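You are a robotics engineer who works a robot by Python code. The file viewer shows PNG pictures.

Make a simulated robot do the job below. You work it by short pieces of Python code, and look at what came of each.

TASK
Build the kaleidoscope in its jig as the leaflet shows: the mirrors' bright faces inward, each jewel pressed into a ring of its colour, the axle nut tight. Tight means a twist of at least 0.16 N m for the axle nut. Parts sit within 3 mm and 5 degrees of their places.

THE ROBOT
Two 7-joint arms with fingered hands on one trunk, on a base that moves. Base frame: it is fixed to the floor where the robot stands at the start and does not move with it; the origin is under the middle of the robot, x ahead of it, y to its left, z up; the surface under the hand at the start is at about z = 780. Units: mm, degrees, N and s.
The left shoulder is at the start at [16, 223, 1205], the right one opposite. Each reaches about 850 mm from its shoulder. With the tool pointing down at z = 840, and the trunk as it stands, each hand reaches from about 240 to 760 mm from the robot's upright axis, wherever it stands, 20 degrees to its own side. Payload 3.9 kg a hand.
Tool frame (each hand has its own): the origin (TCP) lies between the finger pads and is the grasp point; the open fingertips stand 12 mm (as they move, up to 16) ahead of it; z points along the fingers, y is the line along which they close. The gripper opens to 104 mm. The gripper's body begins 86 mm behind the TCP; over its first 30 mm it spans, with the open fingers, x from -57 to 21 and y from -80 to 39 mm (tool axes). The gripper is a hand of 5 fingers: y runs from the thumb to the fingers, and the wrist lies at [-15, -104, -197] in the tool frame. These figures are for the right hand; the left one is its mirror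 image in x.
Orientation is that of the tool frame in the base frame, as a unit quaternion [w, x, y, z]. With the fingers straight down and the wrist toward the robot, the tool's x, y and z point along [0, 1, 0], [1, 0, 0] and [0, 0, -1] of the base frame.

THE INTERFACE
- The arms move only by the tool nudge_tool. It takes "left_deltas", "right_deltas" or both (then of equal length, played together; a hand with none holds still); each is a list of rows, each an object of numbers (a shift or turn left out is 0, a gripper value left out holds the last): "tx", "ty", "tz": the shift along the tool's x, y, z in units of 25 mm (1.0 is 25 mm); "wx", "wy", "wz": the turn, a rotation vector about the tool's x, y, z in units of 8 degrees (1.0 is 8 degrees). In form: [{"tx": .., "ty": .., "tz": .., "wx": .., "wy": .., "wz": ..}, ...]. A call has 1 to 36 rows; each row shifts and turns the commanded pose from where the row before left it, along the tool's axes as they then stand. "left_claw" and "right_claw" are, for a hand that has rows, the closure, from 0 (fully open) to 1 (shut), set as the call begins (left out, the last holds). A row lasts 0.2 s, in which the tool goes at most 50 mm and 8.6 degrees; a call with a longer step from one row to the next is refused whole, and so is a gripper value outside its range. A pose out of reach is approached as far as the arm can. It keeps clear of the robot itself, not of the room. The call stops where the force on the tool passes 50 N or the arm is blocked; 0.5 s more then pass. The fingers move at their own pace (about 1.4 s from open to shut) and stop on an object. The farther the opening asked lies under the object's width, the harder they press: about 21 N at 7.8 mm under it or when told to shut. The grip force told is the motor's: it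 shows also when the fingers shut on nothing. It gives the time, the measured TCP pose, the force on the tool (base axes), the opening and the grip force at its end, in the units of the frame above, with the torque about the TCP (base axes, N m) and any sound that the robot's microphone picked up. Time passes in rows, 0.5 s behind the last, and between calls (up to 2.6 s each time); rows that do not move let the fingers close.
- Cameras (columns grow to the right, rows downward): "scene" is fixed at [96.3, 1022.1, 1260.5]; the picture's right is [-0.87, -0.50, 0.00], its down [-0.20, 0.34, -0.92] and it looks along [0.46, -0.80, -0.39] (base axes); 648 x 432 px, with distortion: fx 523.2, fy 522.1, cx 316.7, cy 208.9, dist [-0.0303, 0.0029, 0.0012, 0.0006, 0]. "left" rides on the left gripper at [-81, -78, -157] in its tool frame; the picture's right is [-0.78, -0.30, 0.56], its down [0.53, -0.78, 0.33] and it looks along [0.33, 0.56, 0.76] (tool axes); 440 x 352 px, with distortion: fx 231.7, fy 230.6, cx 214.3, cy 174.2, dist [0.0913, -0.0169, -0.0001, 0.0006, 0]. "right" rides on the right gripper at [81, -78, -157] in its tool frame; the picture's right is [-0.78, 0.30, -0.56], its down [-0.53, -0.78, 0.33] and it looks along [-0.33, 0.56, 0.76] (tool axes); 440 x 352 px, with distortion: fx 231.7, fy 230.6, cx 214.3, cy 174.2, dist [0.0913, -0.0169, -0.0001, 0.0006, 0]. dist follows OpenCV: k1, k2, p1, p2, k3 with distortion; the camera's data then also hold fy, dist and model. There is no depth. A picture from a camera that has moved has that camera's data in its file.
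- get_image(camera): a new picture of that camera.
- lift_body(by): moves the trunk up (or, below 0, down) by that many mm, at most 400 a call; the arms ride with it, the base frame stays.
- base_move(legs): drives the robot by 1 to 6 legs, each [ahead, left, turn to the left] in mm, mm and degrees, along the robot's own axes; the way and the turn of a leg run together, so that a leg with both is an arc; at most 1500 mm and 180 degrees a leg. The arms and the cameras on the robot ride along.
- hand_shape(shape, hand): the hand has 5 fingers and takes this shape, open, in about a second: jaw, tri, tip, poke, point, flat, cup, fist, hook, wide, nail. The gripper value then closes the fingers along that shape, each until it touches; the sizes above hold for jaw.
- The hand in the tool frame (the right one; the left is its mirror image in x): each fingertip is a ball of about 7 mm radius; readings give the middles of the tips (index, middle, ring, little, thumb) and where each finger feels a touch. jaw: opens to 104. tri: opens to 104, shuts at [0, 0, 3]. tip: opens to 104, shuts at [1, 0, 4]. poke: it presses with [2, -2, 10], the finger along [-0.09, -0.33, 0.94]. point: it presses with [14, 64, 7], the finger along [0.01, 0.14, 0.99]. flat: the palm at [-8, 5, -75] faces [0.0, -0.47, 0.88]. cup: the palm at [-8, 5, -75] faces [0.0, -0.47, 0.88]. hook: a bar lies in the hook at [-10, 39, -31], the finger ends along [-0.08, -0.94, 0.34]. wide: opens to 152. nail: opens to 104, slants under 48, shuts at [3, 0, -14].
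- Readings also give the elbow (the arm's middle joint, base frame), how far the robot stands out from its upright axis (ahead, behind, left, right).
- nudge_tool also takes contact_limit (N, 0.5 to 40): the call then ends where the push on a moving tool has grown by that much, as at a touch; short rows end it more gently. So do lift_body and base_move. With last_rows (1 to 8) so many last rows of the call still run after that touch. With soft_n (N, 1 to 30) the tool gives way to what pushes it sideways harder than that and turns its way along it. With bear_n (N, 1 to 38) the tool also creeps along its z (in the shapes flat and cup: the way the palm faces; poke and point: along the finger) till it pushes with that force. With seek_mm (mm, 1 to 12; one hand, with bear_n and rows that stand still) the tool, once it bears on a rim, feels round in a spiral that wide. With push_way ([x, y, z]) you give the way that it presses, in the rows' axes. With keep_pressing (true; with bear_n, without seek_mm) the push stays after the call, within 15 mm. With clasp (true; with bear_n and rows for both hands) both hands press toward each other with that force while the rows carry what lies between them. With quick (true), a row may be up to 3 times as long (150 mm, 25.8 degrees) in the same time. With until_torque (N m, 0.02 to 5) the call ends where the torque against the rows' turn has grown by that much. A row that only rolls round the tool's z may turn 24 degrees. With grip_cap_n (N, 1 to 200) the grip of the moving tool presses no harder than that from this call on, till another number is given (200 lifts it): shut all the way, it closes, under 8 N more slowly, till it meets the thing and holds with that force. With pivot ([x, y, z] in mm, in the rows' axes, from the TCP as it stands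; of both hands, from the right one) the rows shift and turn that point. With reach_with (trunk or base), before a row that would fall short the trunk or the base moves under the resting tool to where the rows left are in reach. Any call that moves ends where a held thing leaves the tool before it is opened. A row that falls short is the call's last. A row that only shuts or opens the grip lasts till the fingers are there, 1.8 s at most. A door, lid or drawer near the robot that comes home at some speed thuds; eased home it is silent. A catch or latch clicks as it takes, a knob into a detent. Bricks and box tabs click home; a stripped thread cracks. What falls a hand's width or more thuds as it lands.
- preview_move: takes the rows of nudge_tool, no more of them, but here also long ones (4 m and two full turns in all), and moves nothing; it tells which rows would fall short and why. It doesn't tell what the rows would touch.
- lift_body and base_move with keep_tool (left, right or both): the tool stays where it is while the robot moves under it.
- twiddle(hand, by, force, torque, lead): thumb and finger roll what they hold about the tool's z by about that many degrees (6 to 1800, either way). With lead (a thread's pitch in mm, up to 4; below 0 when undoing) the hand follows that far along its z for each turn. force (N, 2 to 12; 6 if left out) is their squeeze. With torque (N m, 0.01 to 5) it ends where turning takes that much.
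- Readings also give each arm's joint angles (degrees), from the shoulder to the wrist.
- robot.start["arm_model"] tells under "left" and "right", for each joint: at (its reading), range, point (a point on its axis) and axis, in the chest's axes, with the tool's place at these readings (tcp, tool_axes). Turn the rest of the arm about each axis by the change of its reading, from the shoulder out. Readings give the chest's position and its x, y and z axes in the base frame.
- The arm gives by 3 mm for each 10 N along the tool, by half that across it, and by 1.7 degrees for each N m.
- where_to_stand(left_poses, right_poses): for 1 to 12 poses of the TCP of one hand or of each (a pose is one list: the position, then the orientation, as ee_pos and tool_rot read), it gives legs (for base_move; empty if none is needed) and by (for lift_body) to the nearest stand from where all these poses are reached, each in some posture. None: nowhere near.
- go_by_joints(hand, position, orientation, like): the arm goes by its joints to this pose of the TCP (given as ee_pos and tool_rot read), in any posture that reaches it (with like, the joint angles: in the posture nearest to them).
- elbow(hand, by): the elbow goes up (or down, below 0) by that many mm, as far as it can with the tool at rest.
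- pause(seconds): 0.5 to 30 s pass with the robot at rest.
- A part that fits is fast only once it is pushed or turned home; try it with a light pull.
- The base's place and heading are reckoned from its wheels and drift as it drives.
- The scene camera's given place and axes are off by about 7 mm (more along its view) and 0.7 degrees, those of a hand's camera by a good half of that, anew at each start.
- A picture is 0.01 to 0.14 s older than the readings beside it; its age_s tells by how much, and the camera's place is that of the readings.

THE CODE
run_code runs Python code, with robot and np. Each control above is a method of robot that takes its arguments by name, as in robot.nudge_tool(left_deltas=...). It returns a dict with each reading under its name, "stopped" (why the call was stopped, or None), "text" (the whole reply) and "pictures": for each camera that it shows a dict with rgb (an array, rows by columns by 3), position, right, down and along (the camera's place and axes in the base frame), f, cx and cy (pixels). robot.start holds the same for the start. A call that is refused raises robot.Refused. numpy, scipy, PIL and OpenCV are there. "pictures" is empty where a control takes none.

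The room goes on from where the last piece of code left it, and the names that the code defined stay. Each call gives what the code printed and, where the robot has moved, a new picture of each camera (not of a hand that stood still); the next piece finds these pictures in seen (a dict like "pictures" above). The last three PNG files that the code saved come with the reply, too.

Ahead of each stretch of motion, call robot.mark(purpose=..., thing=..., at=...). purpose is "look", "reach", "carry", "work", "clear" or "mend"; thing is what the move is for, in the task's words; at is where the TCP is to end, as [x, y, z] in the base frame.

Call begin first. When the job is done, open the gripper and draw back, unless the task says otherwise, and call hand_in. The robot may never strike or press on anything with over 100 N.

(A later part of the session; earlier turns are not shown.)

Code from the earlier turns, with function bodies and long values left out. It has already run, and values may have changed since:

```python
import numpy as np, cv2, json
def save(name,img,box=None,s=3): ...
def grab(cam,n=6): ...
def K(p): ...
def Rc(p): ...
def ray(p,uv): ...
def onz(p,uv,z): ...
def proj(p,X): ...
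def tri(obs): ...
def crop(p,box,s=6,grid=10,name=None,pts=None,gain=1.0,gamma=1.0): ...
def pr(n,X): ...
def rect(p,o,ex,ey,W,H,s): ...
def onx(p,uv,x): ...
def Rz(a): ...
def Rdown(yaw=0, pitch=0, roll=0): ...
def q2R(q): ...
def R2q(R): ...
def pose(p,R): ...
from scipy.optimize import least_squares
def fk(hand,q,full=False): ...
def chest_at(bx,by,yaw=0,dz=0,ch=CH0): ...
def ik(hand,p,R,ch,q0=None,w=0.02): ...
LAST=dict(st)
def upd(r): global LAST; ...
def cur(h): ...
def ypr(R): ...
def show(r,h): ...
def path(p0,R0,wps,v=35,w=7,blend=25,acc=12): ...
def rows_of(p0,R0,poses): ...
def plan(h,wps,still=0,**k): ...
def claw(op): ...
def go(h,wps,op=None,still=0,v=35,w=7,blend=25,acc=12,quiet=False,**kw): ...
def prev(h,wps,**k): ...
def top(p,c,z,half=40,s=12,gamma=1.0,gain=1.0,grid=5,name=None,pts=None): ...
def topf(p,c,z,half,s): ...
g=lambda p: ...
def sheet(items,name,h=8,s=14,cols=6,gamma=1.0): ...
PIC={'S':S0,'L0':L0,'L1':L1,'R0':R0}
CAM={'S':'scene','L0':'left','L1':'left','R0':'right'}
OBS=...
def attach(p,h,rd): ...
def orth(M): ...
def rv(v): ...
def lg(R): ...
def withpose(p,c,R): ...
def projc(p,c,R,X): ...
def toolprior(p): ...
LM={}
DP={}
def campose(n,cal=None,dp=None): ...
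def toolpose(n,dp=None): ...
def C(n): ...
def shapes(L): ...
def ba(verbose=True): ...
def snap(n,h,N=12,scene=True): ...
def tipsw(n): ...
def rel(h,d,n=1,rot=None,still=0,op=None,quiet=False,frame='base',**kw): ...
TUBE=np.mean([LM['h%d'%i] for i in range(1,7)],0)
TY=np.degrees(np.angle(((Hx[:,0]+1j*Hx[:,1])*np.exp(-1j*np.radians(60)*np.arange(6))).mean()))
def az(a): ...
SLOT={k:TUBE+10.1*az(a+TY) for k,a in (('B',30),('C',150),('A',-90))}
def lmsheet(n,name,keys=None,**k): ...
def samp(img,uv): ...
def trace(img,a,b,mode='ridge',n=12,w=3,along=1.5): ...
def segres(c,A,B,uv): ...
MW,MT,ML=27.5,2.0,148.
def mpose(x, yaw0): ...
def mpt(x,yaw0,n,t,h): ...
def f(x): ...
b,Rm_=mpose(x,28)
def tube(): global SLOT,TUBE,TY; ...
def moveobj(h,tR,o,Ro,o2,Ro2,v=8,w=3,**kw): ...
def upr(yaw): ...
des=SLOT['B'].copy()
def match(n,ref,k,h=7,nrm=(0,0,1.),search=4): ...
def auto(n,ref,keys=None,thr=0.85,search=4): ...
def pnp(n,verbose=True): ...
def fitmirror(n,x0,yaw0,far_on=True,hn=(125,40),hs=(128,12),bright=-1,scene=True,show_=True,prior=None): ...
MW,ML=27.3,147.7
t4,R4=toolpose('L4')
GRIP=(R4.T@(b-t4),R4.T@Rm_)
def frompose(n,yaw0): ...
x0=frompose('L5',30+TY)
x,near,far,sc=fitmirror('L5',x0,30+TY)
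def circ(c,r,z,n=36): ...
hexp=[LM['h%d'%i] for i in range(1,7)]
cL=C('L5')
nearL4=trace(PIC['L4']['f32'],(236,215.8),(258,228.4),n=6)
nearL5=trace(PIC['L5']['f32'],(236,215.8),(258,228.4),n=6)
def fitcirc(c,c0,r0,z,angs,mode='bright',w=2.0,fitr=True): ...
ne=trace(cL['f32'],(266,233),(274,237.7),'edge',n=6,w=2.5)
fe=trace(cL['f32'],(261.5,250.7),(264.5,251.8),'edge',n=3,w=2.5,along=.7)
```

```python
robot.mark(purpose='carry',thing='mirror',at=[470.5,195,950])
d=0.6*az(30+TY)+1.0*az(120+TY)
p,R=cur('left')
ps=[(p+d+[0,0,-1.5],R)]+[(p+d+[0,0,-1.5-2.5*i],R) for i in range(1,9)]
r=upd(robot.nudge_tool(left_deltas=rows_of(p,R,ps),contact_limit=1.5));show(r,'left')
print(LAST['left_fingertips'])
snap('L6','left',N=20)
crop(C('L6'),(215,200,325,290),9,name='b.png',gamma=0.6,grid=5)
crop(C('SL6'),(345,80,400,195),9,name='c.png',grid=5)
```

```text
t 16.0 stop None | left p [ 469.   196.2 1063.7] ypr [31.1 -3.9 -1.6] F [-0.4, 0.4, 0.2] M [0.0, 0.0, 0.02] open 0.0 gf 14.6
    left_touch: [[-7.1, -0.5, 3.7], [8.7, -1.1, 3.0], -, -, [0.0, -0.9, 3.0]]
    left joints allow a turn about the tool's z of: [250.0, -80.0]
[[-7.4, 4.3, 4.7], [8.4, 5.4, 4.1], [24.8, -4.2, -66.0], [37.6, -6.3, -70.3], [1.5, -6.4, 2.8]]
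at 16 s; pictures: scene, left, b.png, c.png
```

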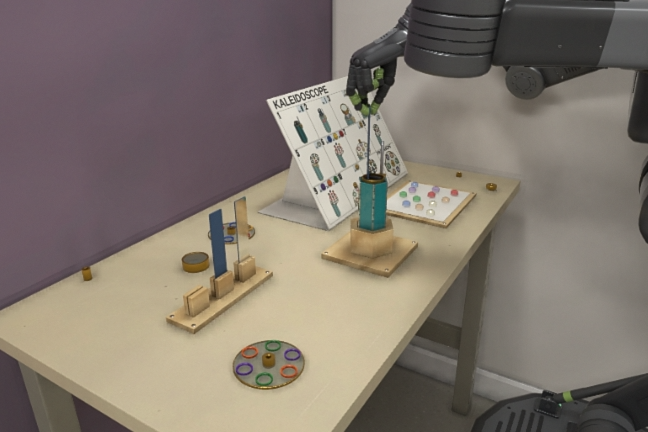

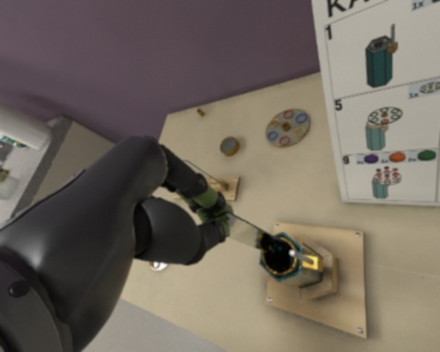

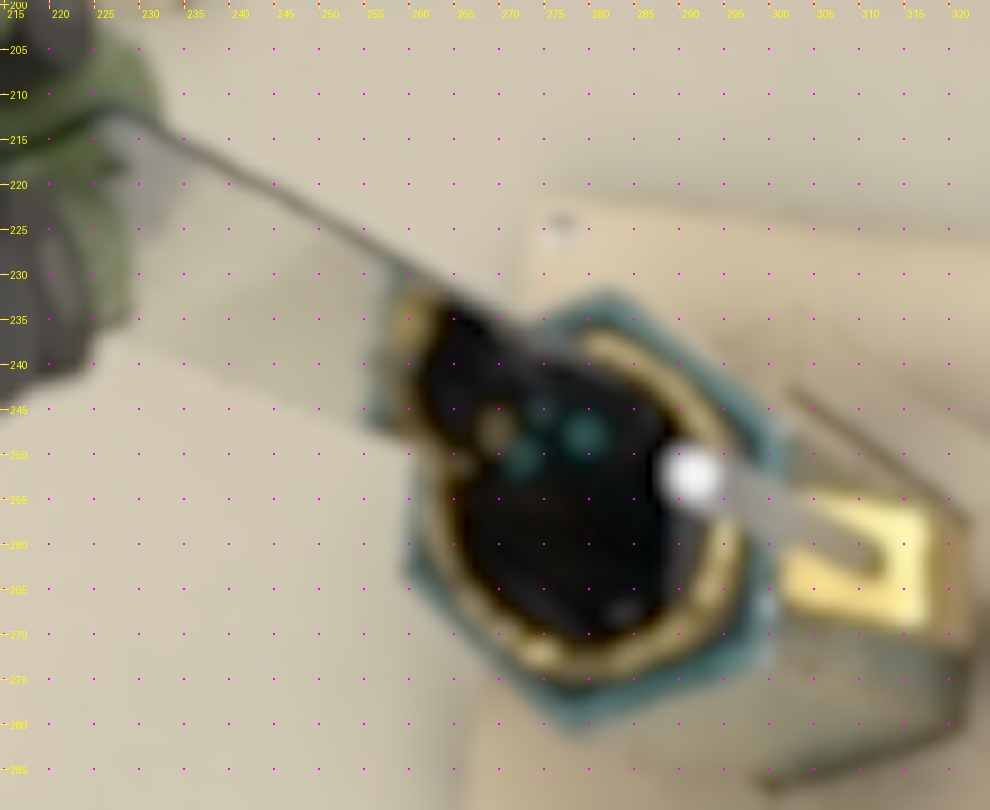

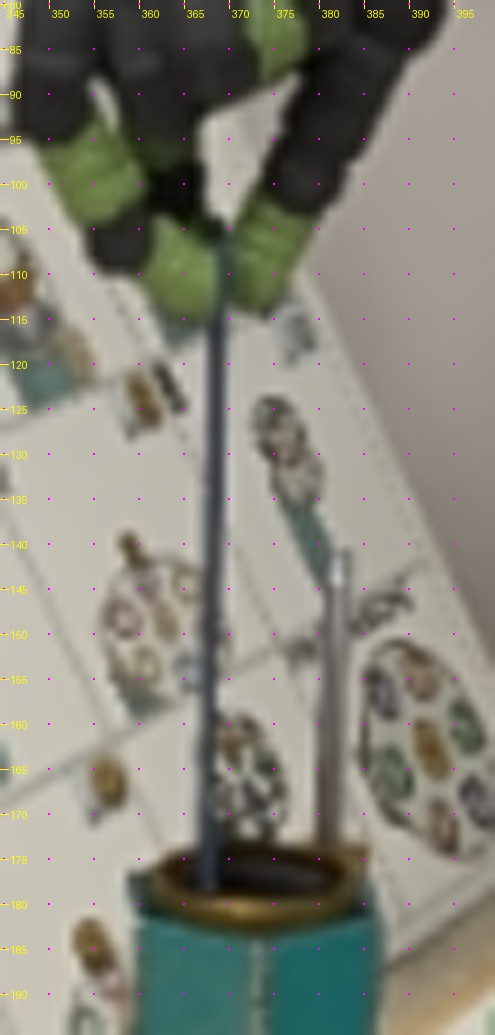

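```python
r=rel('left',(0,0,-(1063.7-951)),n=20,contact_limit=3)
print(LAST['left_fingertips'],LAST['left_elbow'])
snap('L7','left',N=20)
crop(C('L7'),(170,170,320,300),7,name='b.png',gamma=0.6,grid=10)
crop(C('SL7'),(330,120,420,210),10,name='c.png',grid=5)
```

```text
t 20.9 stop None | left p [469.3 197.  950.9] ypr [31.1 -3.9 -1.6] F [-0.3, -0.7, 0.7] M [0.02, -0.02, -0.03] open 0.0 gf 15.1
    left_touch: [[-6.0, -1.0, 3.8], [8.9, 0.0, 2.9], -, -, [-0.5, -1.8, 3.7]]
    left joints allow a turn about the tool's z of: [250.0, -70.0]
[[-7.4, 4.3, 4.7], [8.4, 5.4, 4.1], [24.8, -4.2, -66.0], [37.6, -6.3, -70.3], [1.5, -6.4, 2.8]] [259.7, 441.1, 1165.6]
at 21 s; pictures: scene, left, b.png, c.png
```

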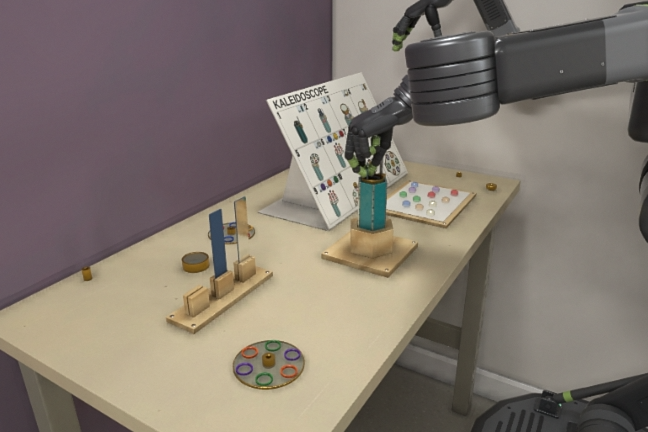

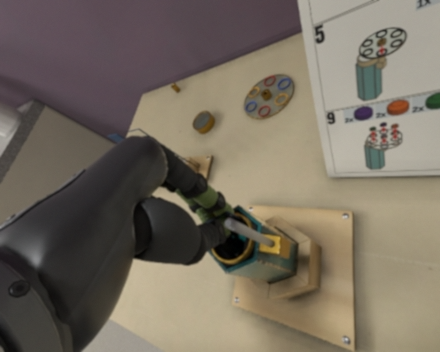

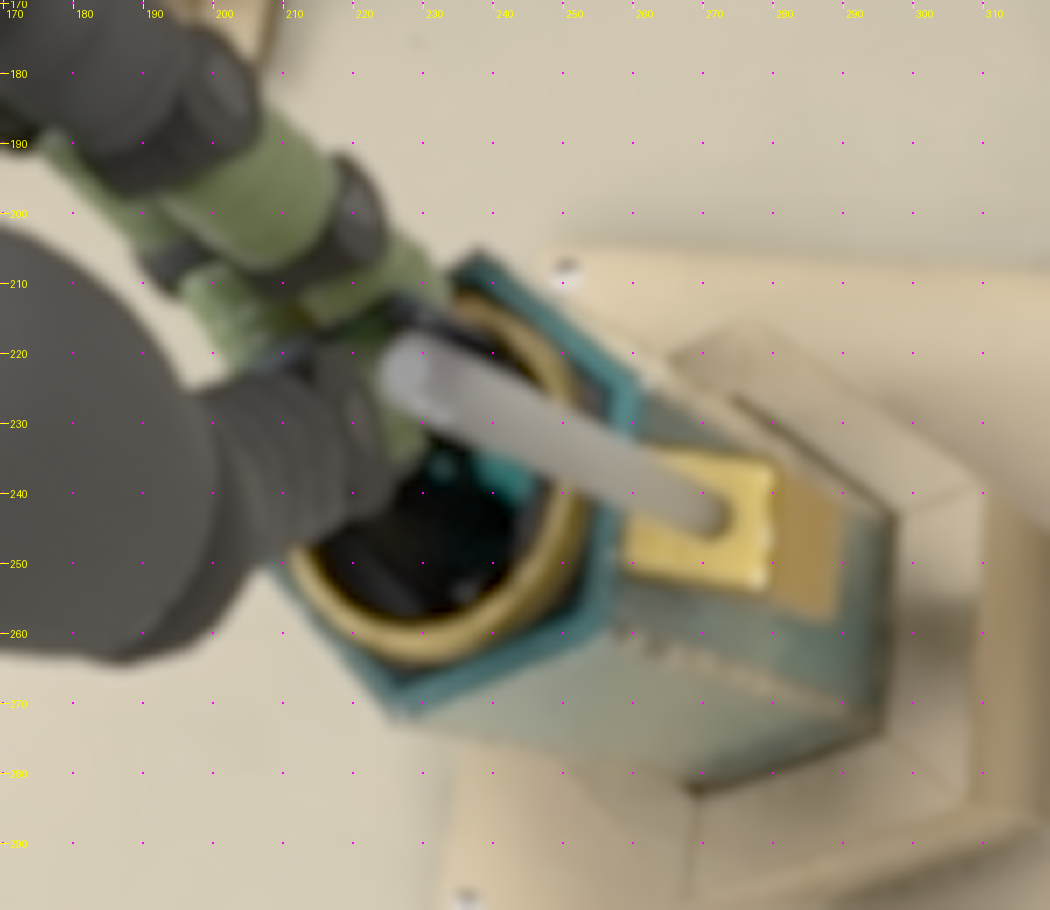

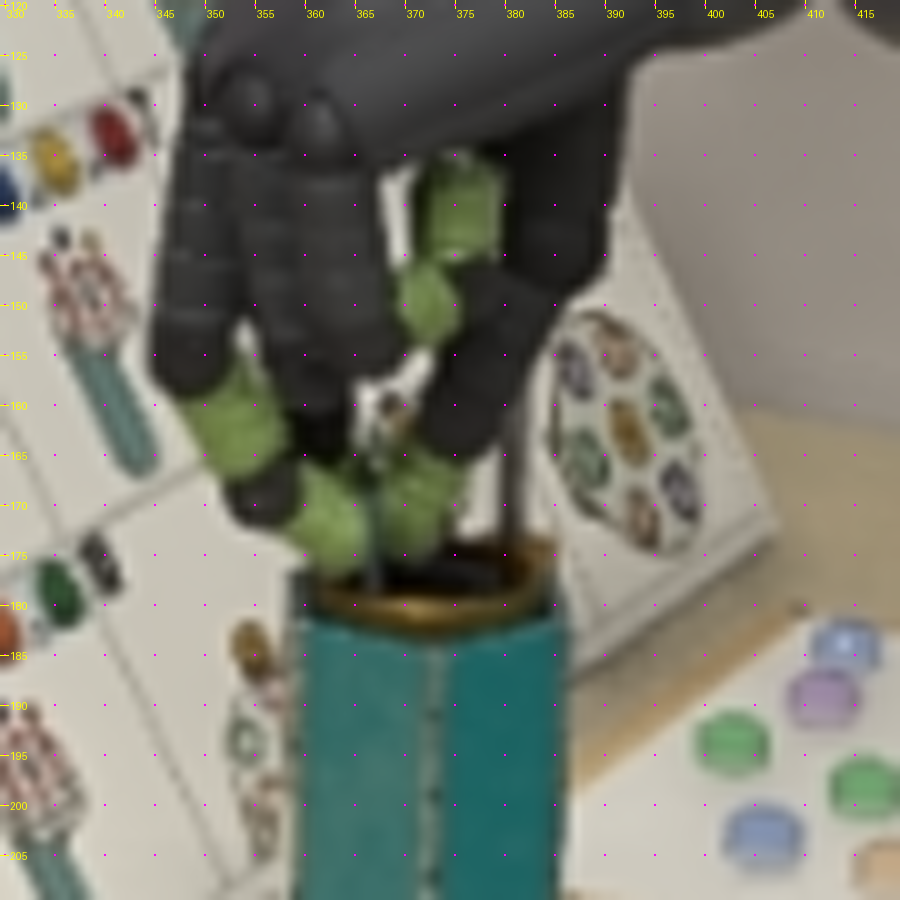

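```python
robot.mark(purpose='clear',thing='mirror',at=[469,197,1010])
r=rel('left',(0,0,-0.8),n=1,still=1,op=10)
snap('L8','left',N=20)
crop(C('L8'),(190,190,290,280),10,name='b.png',gamma=0.6,grid=10)
crop(C('SL8'),(340,140,400,200),12,name='c.png',grid=5)
```

```text
t 22.7 stop None | left p [468.8 196.3 949.1] ypr [31.2 -3.9 -1.6] F [0.2, -0.2, -0.4] M [-0.02, 0.04, 0.02] open 12.2 gf 0.1
    left joints allow a turn about the tool's z of: [260.0, -70.0]
at 23 s; pictures: scene, left, b.png, c.png
```

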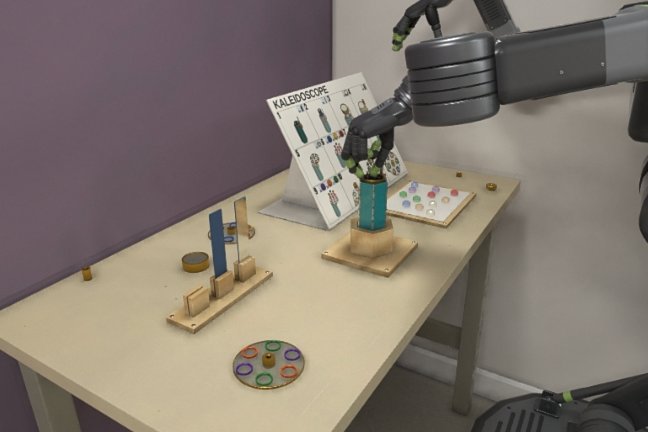

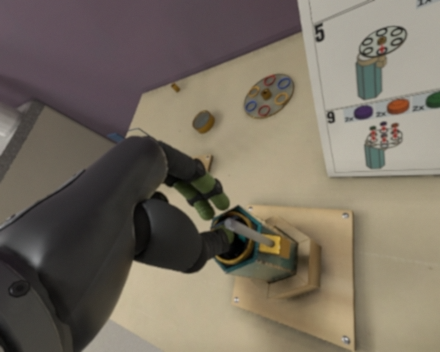

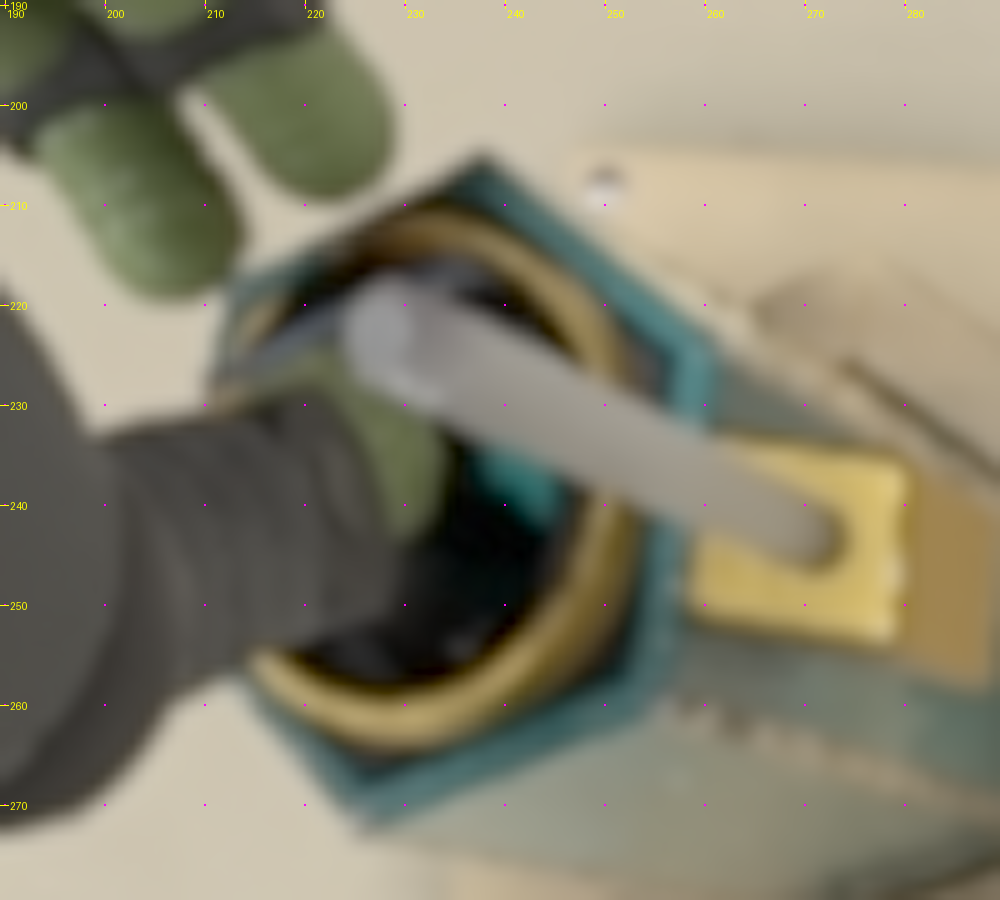

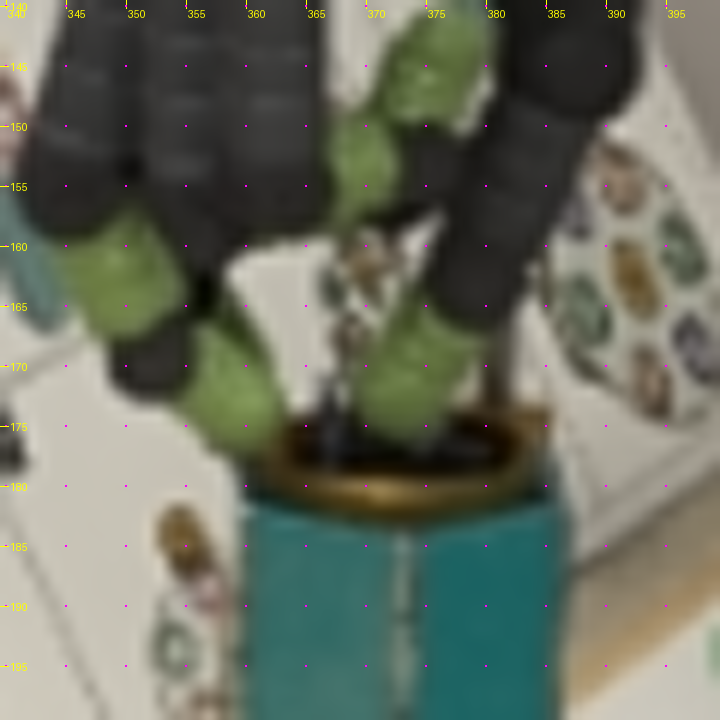

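```python
EST={}
def cur(h):
    if h in EST and EST[h][0]==LAST['t']: return EST[h][1].copy(),EST[h][2].copy()
    return np.array(LAST[h+'_ee_pos'],float),q2R(LAST[h+'_tool_rot'])
def setest(n):
    EST[CAM[n]]=(LAST['t'],*toolpose(n));print('est',np.round(EST[CAM[n]][1],1),ypr(EST[CAM[n]][2]))
auto('L6','L5');pnp('L6');auto('L8','L5',keys=['j1','j2','j3','j4','hub1','cap','spL','BL'],thr=0.75);pnp('L8');setest('L8')
print('mirror top z',tri([(C('L8'),(233,216.5)),(C('SL8'),(366.8,171))]))
m2=(LM['m2a']+LM['m2b'])/2;print(m2)
Rp=Rdown(-1.7+2.8,4.2);print(ypr(Rp))
tp=m2-Rp@np.array([0.5,-1.3,-5.5]);print(tp)
robot.mark(purpose='reach',thing='mirror',at=tp.tolist())
p,R=cur('left')
r=go('left',[(p+[3,8,45],R),(tp+[0,0,58],Rp),(tp,Rp)],op=22,blend=25)
snap('L9','left')
auto('L9','L2',keys=['r1','r2','r3','r4','m3a','m3b','hub1','spL','cap'],thr=.75);pnp('L9')
t,R=toolpose('L9');print(R.T@(m2-t),ypr(R))
crop(C('L9'),(170,160,320,310),7,name='a.png',pts=proj(C('L9'),np.r_[[LM['m2a'],LM['m2b']],tipsw('L9')]))
crop(C('SL9'),(340,140,400,200),12,name='c.png',grid=5)
```

```text
L6 {'j1': 0.92, 'j2': 0.99, 'j3': 0.93, 'j4': 0.96, 'h1': 0.99, 'h3': 0.99, 'h4': 0.99, 'h5': 0.95, 'axle': 0.99, 'hub1': 0.99, 'cap': 0.98, 'spL': 0.99, 'r3': 0.96, 'r4': 0.98, 'BL': 0.99, 'TL': 0.0}
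L6 dp [-0.39  0.66  0.49  0.06 -0.02  0.02] rms 0.27 {'BL': [0.9, 0.3]}
L8 {'j1': 0.52, 'j2': 0.96, 'j3': 0.9, 'j4': 0.87, 'hub1': 0.97, 'cap': 0.96, 'spL': 0.9, 'BL': 0.97}
L8 dp [ 0.3   0.45  0.85  0.13 -0.13 -0.1 ] rms 0.58 {'spL': [-0.9, -1.1], 'BL': [1.4, 0.8]}
est [469.7 197.3 949.6] [31.1 -4.1 -1.6]
mirror top z (array([473.01, 185.15, 943.17]), [array([0. , 0.2]), array([-0.1, -0. ])])
[607.63 454.75 938.03]
[ 1.1  4.2 -0. ]
[608.53 454.27 932.45]
t 26.0 stop None | left p [607.5 454.  933.8] ypr [ 1.5  4.3 -0.3] F [0.6, -0.2, 0.3] M [-0.01, -0.04, 0.03] open 23.1 gf 0.1
    left joints allow a turn about the tool's z of: [40.0, -100.0]
L9 {'r1': 0.62, 'r2': 0.89, 'r3': 0.95, 'r4': 0.79, 'm3a': 0.68, 'm3b': 0.95, 'hub1': 0.99, 'spL': 0.95, 'cap': 0.97}
L9 dp [-0.37  1.43 -0.02 -0.01  0.    0.01] rms 0.92 {'hub1': [0.5, 0.1], 'cap': [-2.7, 1.8]}
[-1.04  1.07 -5.07] [ 1.5  4.3 -0.3]
at 26 s; pictures: scene, left, a.png, c.png
```

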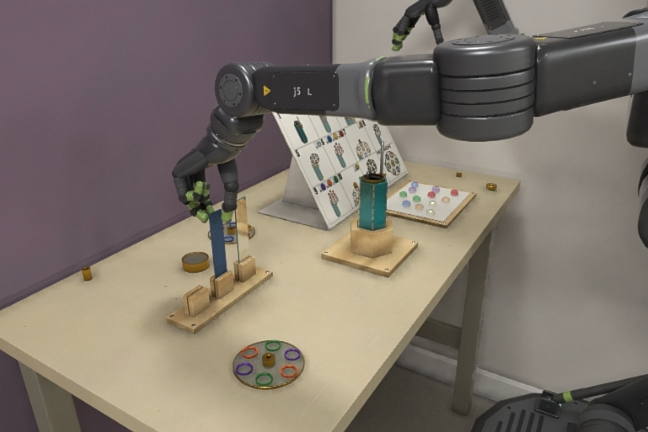

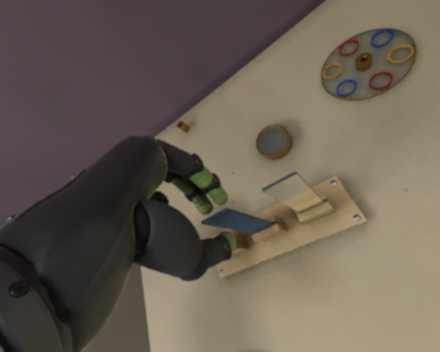

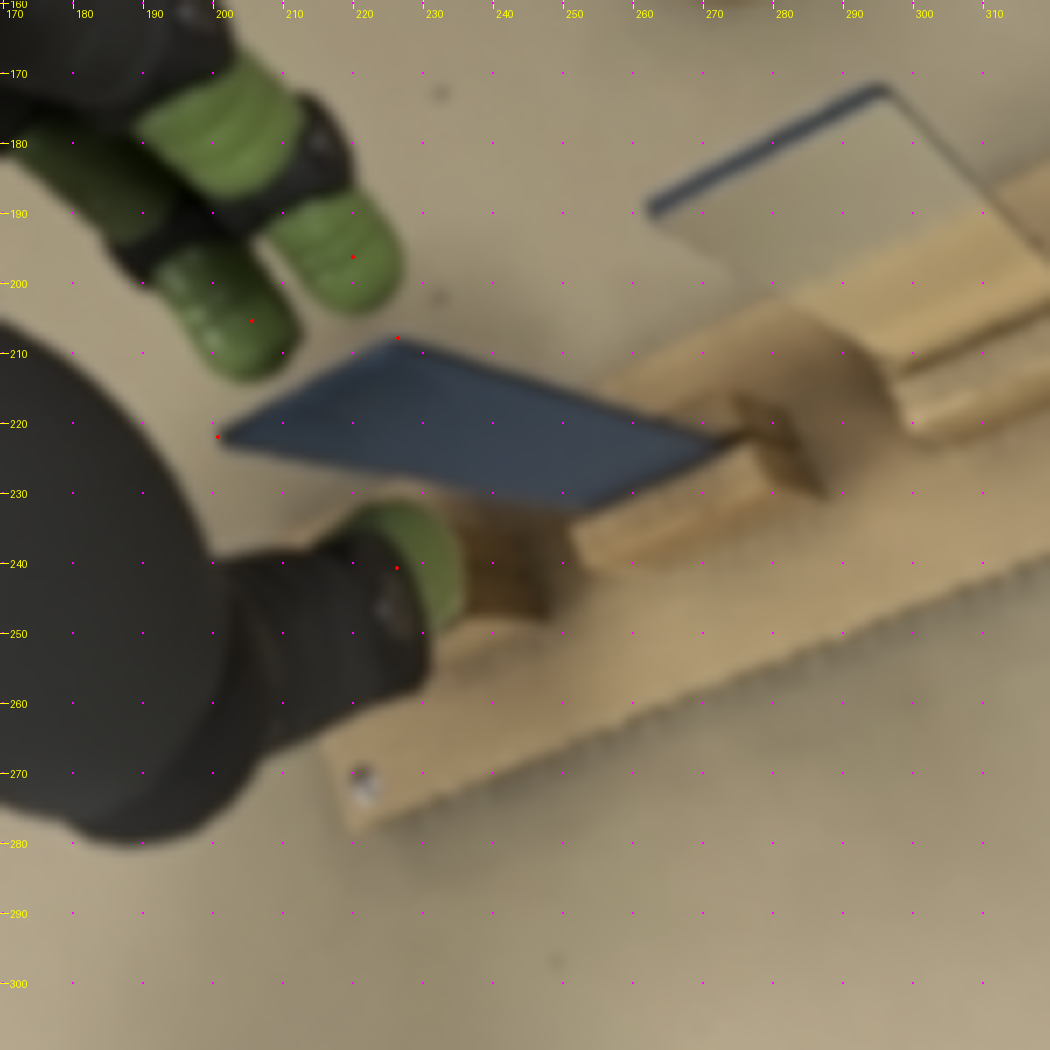

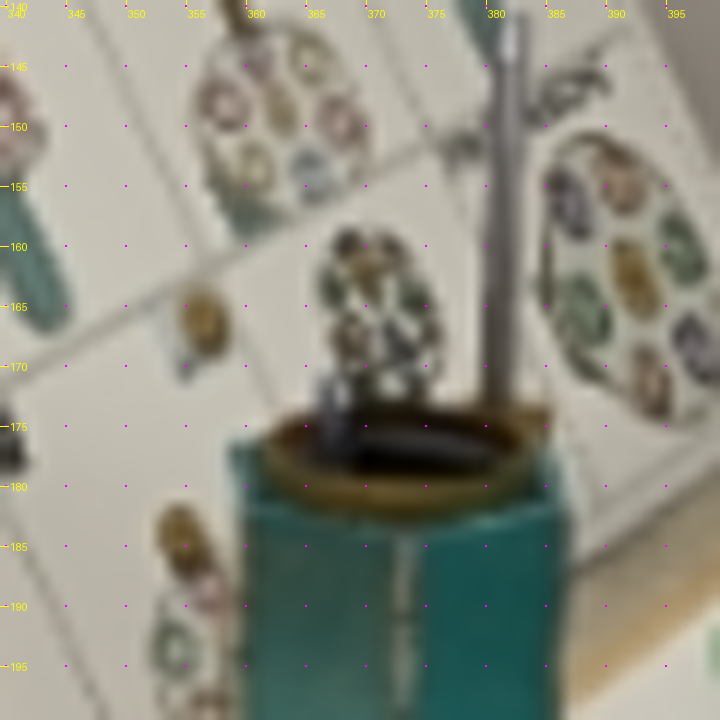

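```python
for n in('L9','L8','L6','L5'): OBS[n].pop('cap',None)
r=rel('left',(-1.3,2.3,0.4),n=1,still=3,op=0,frame='tool',grip_cap_n=15)
assert LAST['left_gripper_force']>8 and LAST['left_opening']<4
YC=150+TY-180
des=SLOT['C'].copy();des[2]=950
Gp=np.array([0.5,-1.3,-4.5])+146.5*np.array([0,-np.sin(np.radians(4.2)),np.cos(np.radians(4.2))])
RC=Rdown(YC+2.8,4.2);tgt=des-RC@Gp;print(tgt)
robot.mark(purpose='carry',thing='mirror',at=tgt.tolist())
r=rel('left',(0,0,42),n=5,quiet=True)
p,R=cur('left')
r=go('left',[(p+[0,0,30],R),((535,345,tgt[2]+4),Rdown(-12,4.2)),(tgt,RC)],blend=40,v=30)
print(LAST['left_fingertips'],LAST['left_elbow'])
snap('L10','left',N=30)
crop(C('L10'),(210,190,330,290),10,name='a.png',gamma=0.7,grid=5)
crop(C('SL10'),(345,75,405,195),10,name='b.png',grid=5)
```

```text
t 27.3 stop None | left p [610.1 452.4 933.1] ypr [ 1.5  4.1 -0.2] F [0.7, 0.5, 0.6] M [-0.06, -0.01, -0.01] open 0.0 gf 13.1
    left_touch: [[-9.6, -0.6, 4.2], [9.4, -0.4, 5.1], -, -, [-0.7, -2.3, 2.8]]
    left joints allow a turn about the tool's z of: [40.0, -100.0]
[ 469.47  184.39 1090.35]
t 32.1 stop None | left p [ 468.9  183.2 1090. ] ypr [-29.3   3.9   0.2] F [1.0, -0.1, 0.1] M [0.01, 0.0, 0.03] open 0.1 gf 14.7
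    left_touch: [[-8.4, 0.6, 3.0], [10.3, -0.1, 2.6], -, -, [-0.2, -1.7, 1.7]]
    left joints allow a turn about the tool's z of: [170.0, -170.0]
[[-8.6, 5.1, 3.0], [10.2, 5.3, 2.9], [25.3, -3.4, -66.3], [36.7, -5.3, -70.9], [0.2, -7.1, 1.8]] [217.8, 480.8, 1226.7]
at 32 s; pictures: scene, left, a.png, b.png
```

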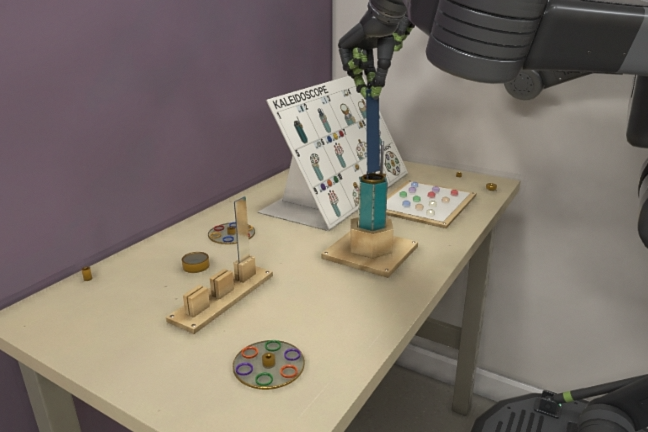

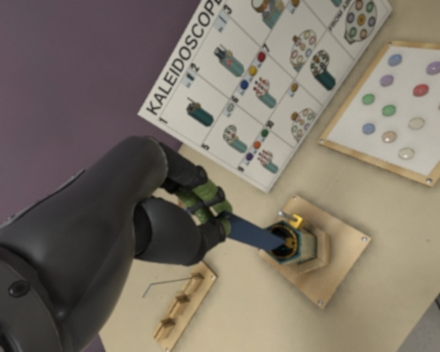

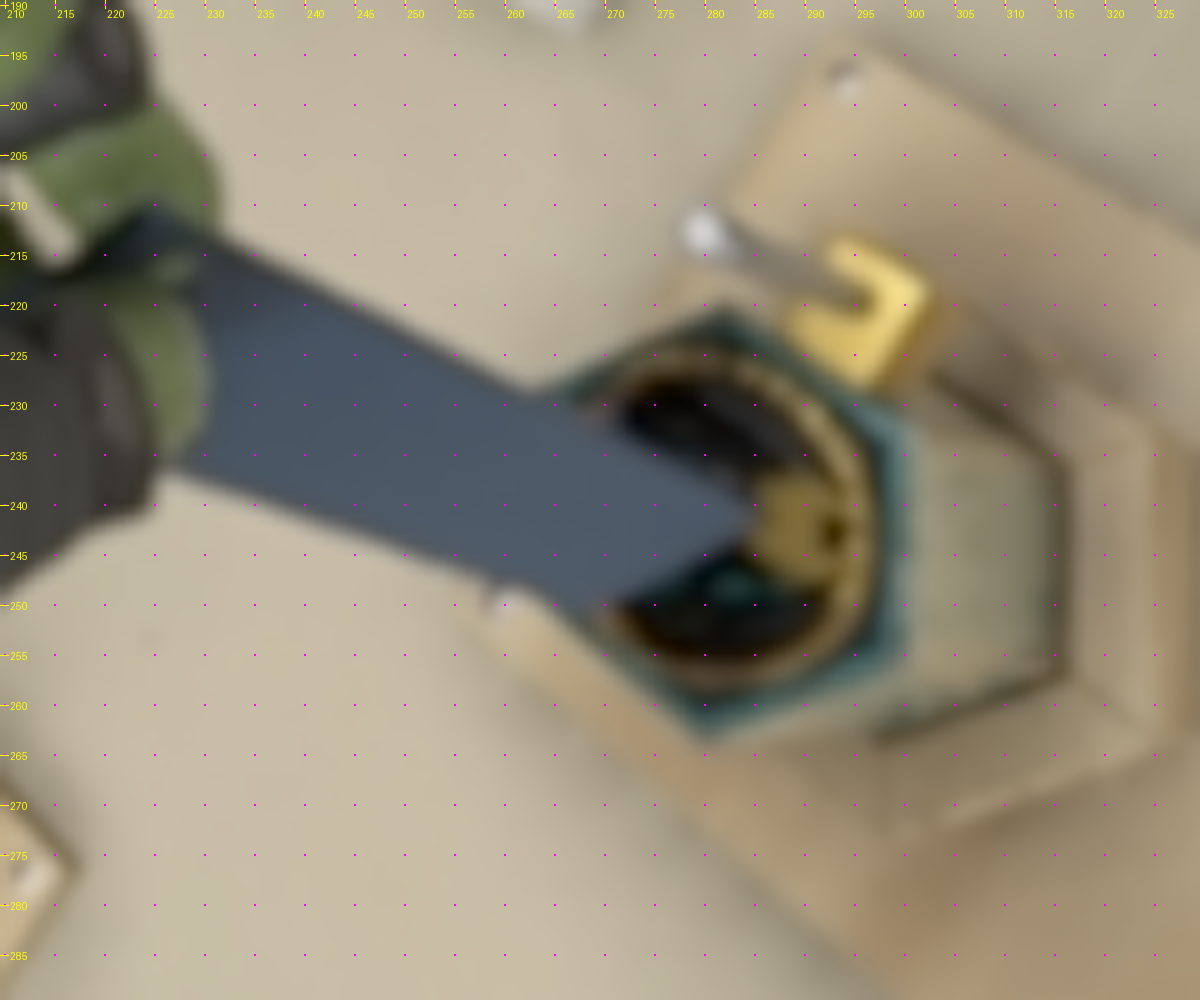

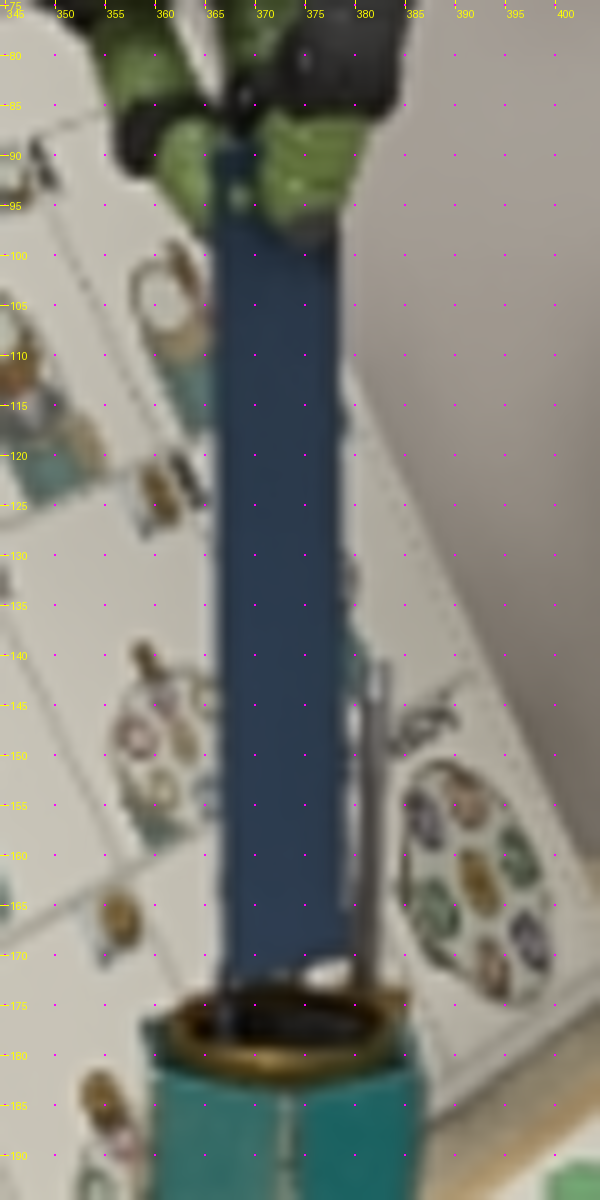

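```python
def sil(c,x,yaw0):
    """the two outline long edges (n,t) as seen from camera c"""
    cs=[(a*MT/2,b*MW/2) for a in(-1,1) for b in(-1,1)];p,R=mpose(x,yaw0);o=R.T@(c['position']-p)
    ref=np.arctan2(-o[1],-o[0]);an=[(np.arctan2(t-o[1],n-o[0])-ref+np.pi)%(2*np.pi)-np.pi for n,t in cs]
    return [cs[int(np.argmin(an))],cs[int(np.argmax(an))]]
def fitsil(n,x0,yaw0,spec,extra=None,sig0=(8,8,3,6,6,5),iters=3,w0=4,bias=0.0):
    """spec: list of (picture, side 0/1, h from, h to, sigma)"""
    x=np.array(x0,float)
    for it in range(iters):
        T=[]
        for pn,side,h0,h1,sg in spec:
            c=C(pn);nt=sil(c,x,yaw0)[side]
            pts=trace(c['f32'],proj(c,mpt(x,yaw0,*nt,h0)),proj(c,mpt(x,yaw0,*nt,h1)),'edge',w=w0 if it==0 else 2,n=10,along=1)
            T.append((c,nt,pts,sg,side))
        def f(x_):
            r=[(segres(c,mpt(x_,yaw0,*nt,0),mpt(x_,yaw0,*nt,ML),pts))/sg for c,nt,pts,sg,side in T]
            if extra: r.append(extra(x_))
            return np.concatenate(r+[(x_-x0)/np.array(sig0)])
        s=least_squares(f,x,loss='soft_l1');x=s.x
    print('mirror',x,'sd',np.sqrt(np.diag(np.linalg.inv(s.jac.T@s.jac))));print(np.round(s.fun,1))
    return x,T
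auto('L10','L5',keys=['j2','j3','j4','axle','BL','TL','r3','r4'],thr=.7)
OBS['L10'].update({'j2':(294.2,197.4),'axle':(279.8,212.8),'j1':(260.2,249.5)})
pnp('L10')
lmsheet('L10','a.png',keys=['j1','j2','j3','j4','h1','h3','h4','h5','h6','axle','r1','r2','r3','r4','BL','TL','t1','t3','m3a','m3b','BR'],gamma=0.75)
```

```text
L10 {'j2': 0.9, 'j3': 0.73, 'j4': 0.9, 'axle': 0.74, 'BL': 0.96, 'TL': 0.97, 'r3': 0.91, 'r4': 0.54}
L10 dp [-0.8  -0.94 -0.55  0.1  -0.03 -0.09] rms 0.35 {'BL': [0.2, 0.5], 'j1': [-0.8, 0.4]}
at 32 s; pictures: a.png
```

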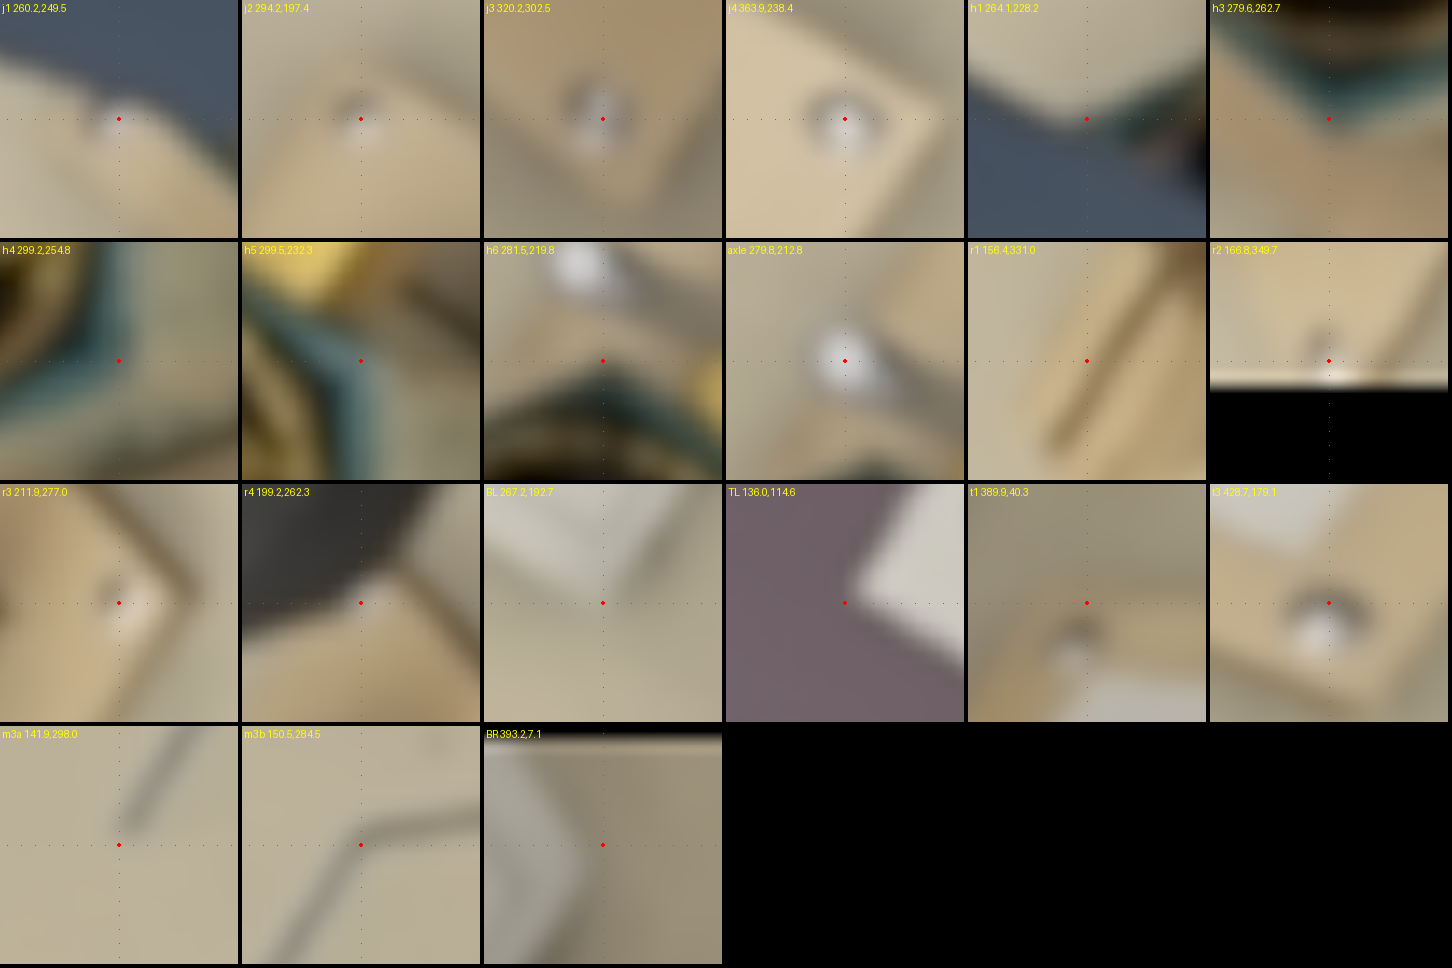

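```python
OBS['L10']={'j2':(294.2,197.4),'j3':(320.0,302.2),'j4':(363.9,238.6),'axle':(279.8,212.8),'h3':(279.8,262.8),'h4':(299.5,255.0),'h6':(281.8,220.6),'r3':(212.2,277.0),'r2':(166.7,349.5),'BL':(266.7,193),'TL':(136.4,113.9),'t1':(389.1,43.1),'t3':(428.6,180.6),'m3a':(142.5,297.4),'m3b':(150.6,283.9),'BR':(392.1,8.3)}
OBS['S']['BL']=(328.3,230.0)
for n in OBS: OBS[n].pop('BL',None) if n=='S' else None
ba();tube();print(TUBE,TY,LM['axle'])
cL,cS=C('L10'),C('SL10')
def ext(x_):
    M=lambda n_,t,h:mpt(x_,YC,n_,t,h)
    return np.r_[segres(cS,M(-1,-MW/2,0),M(-1,MW/2,0),be)/.2,segres(cL,M(-1,-MW/2,0),M(-1,MW/2,0),bl)/.2]
be=trace(cS['f32'],(375.5,170.7),(378,170.2),'edge',n=2,w=1.5,along=.5);bl=trace(cL['f32'],(273,249),(281,244.5),'edge',n=4,w=2,along=1)
xi=np.r_[455,191,946,lg(rv(az(YC+90)*7))]
x,T=fitsil('L10',xi,YC,[('L10',0,45,110,.15),('L10',1,45,100,.15),('SL10',0,10,120,.15),('SL10',1,70,120,.2)],extra=ext,w0=4)
t,R=toolpose('L10');b,Rm_=mpose(x,YC);pr('bottom in tool',R.T@(b-t));pr('top in tool',R.T@(mpt(x,YC,0,0,ML)-t))
cor=[mpt(x,YC,-1,a*MW/2,h) for a in(-1,1) for h in (0,ML)]
crop(cL,(210,190,330,290),10,name='a.png',gamma=0.7,grid=5,pts=np.r_[T[0][2],T[1][2],bl,proj(cL,np.r_[cor,circ(TUBE,19.8,937.3)])])
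crop(cS,(345,75,405,195),10,name='b.png',grid=5,pts=np.r_[T[2][2],T[3][2],be,proj(cS,cor)])
```

```text
S rms 0.20 {'m2b': (-0.6, 0.0)}
L0 rms 0.30 {'r4': (0.4, 0.7), 'BL': (-0.3, 0.6), 'm1b': (-0.5, -0.2)}
L1 rms 0.25 {}
R0 rms 0.11 {}
L2 rms 0.29 {'r1': (-0.5, -1.1)}
L4 rms 0.15 {}
L5 rms 0.17 {}
L6 rms 0.18 {}
L8 rms 0.24 {'spL': (-0.4, -0.6)}
L9 rms 0.15 {}
L10 rms 0.19 {'h6': (-0.1, -0.6)}
tool obs L1 L1 [0.4 0.9]
tool obs S L2 [ 0.1 -0.8]
scene [ 0.1  -2.68 -2.24  0.3  -0.61 -0.14]
left [-2.74 -0.48 -3.68  0.17  0.22  0.17]
right [ 1.85 -0.65 -2.73  0.07  0.08 -0.09]
L6 [-0.3   0.49  0.23  0.01 -0.    0.03]
L8 [ 0.2  -0.08  1.06  0.14 -0.18 -0.09]
L9 [-0.05  0.77 -0.31  0.    0.04  0.02]
L10 [-0.22 -0.76 -0.38  0.07  0.02 -0.03]
[459.31 190.04 932.23] -1.8023046393925661 [457.48 155.54 994.97]
mirror [454.6  194.75 948.61   4.05   5.48   4.22] sd [0.19 0.28 0.36 0.17 0.14 0.37]
[-2.9  2.4  2.2  4.9 -1.9 -1.3 -0.5 -0.2  0.7  0.7 -1.1 -1.3 -0.3 -0.5 -0.5 -0.5  0.3  0.5  0.2  0.2 12.1  0.4 -0.1 10.7  1.  -0.1 -2.7  3.1 -1.1  0.5 -1.
 -1.7  0.2 -0.3 -1.2  1.   0.2  0.1  0.6 -1.7 -1.3 -0.1  0.9  0.5  1.   0.9 -0.1  0.5  0.9  0.1 -0.1  0.8]
bottom in tool [  2.9  -7.6 141.7]
top in tool [ 2.  -0.4 -5.8]
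at 32 s; pictures: a.png, b.png
```

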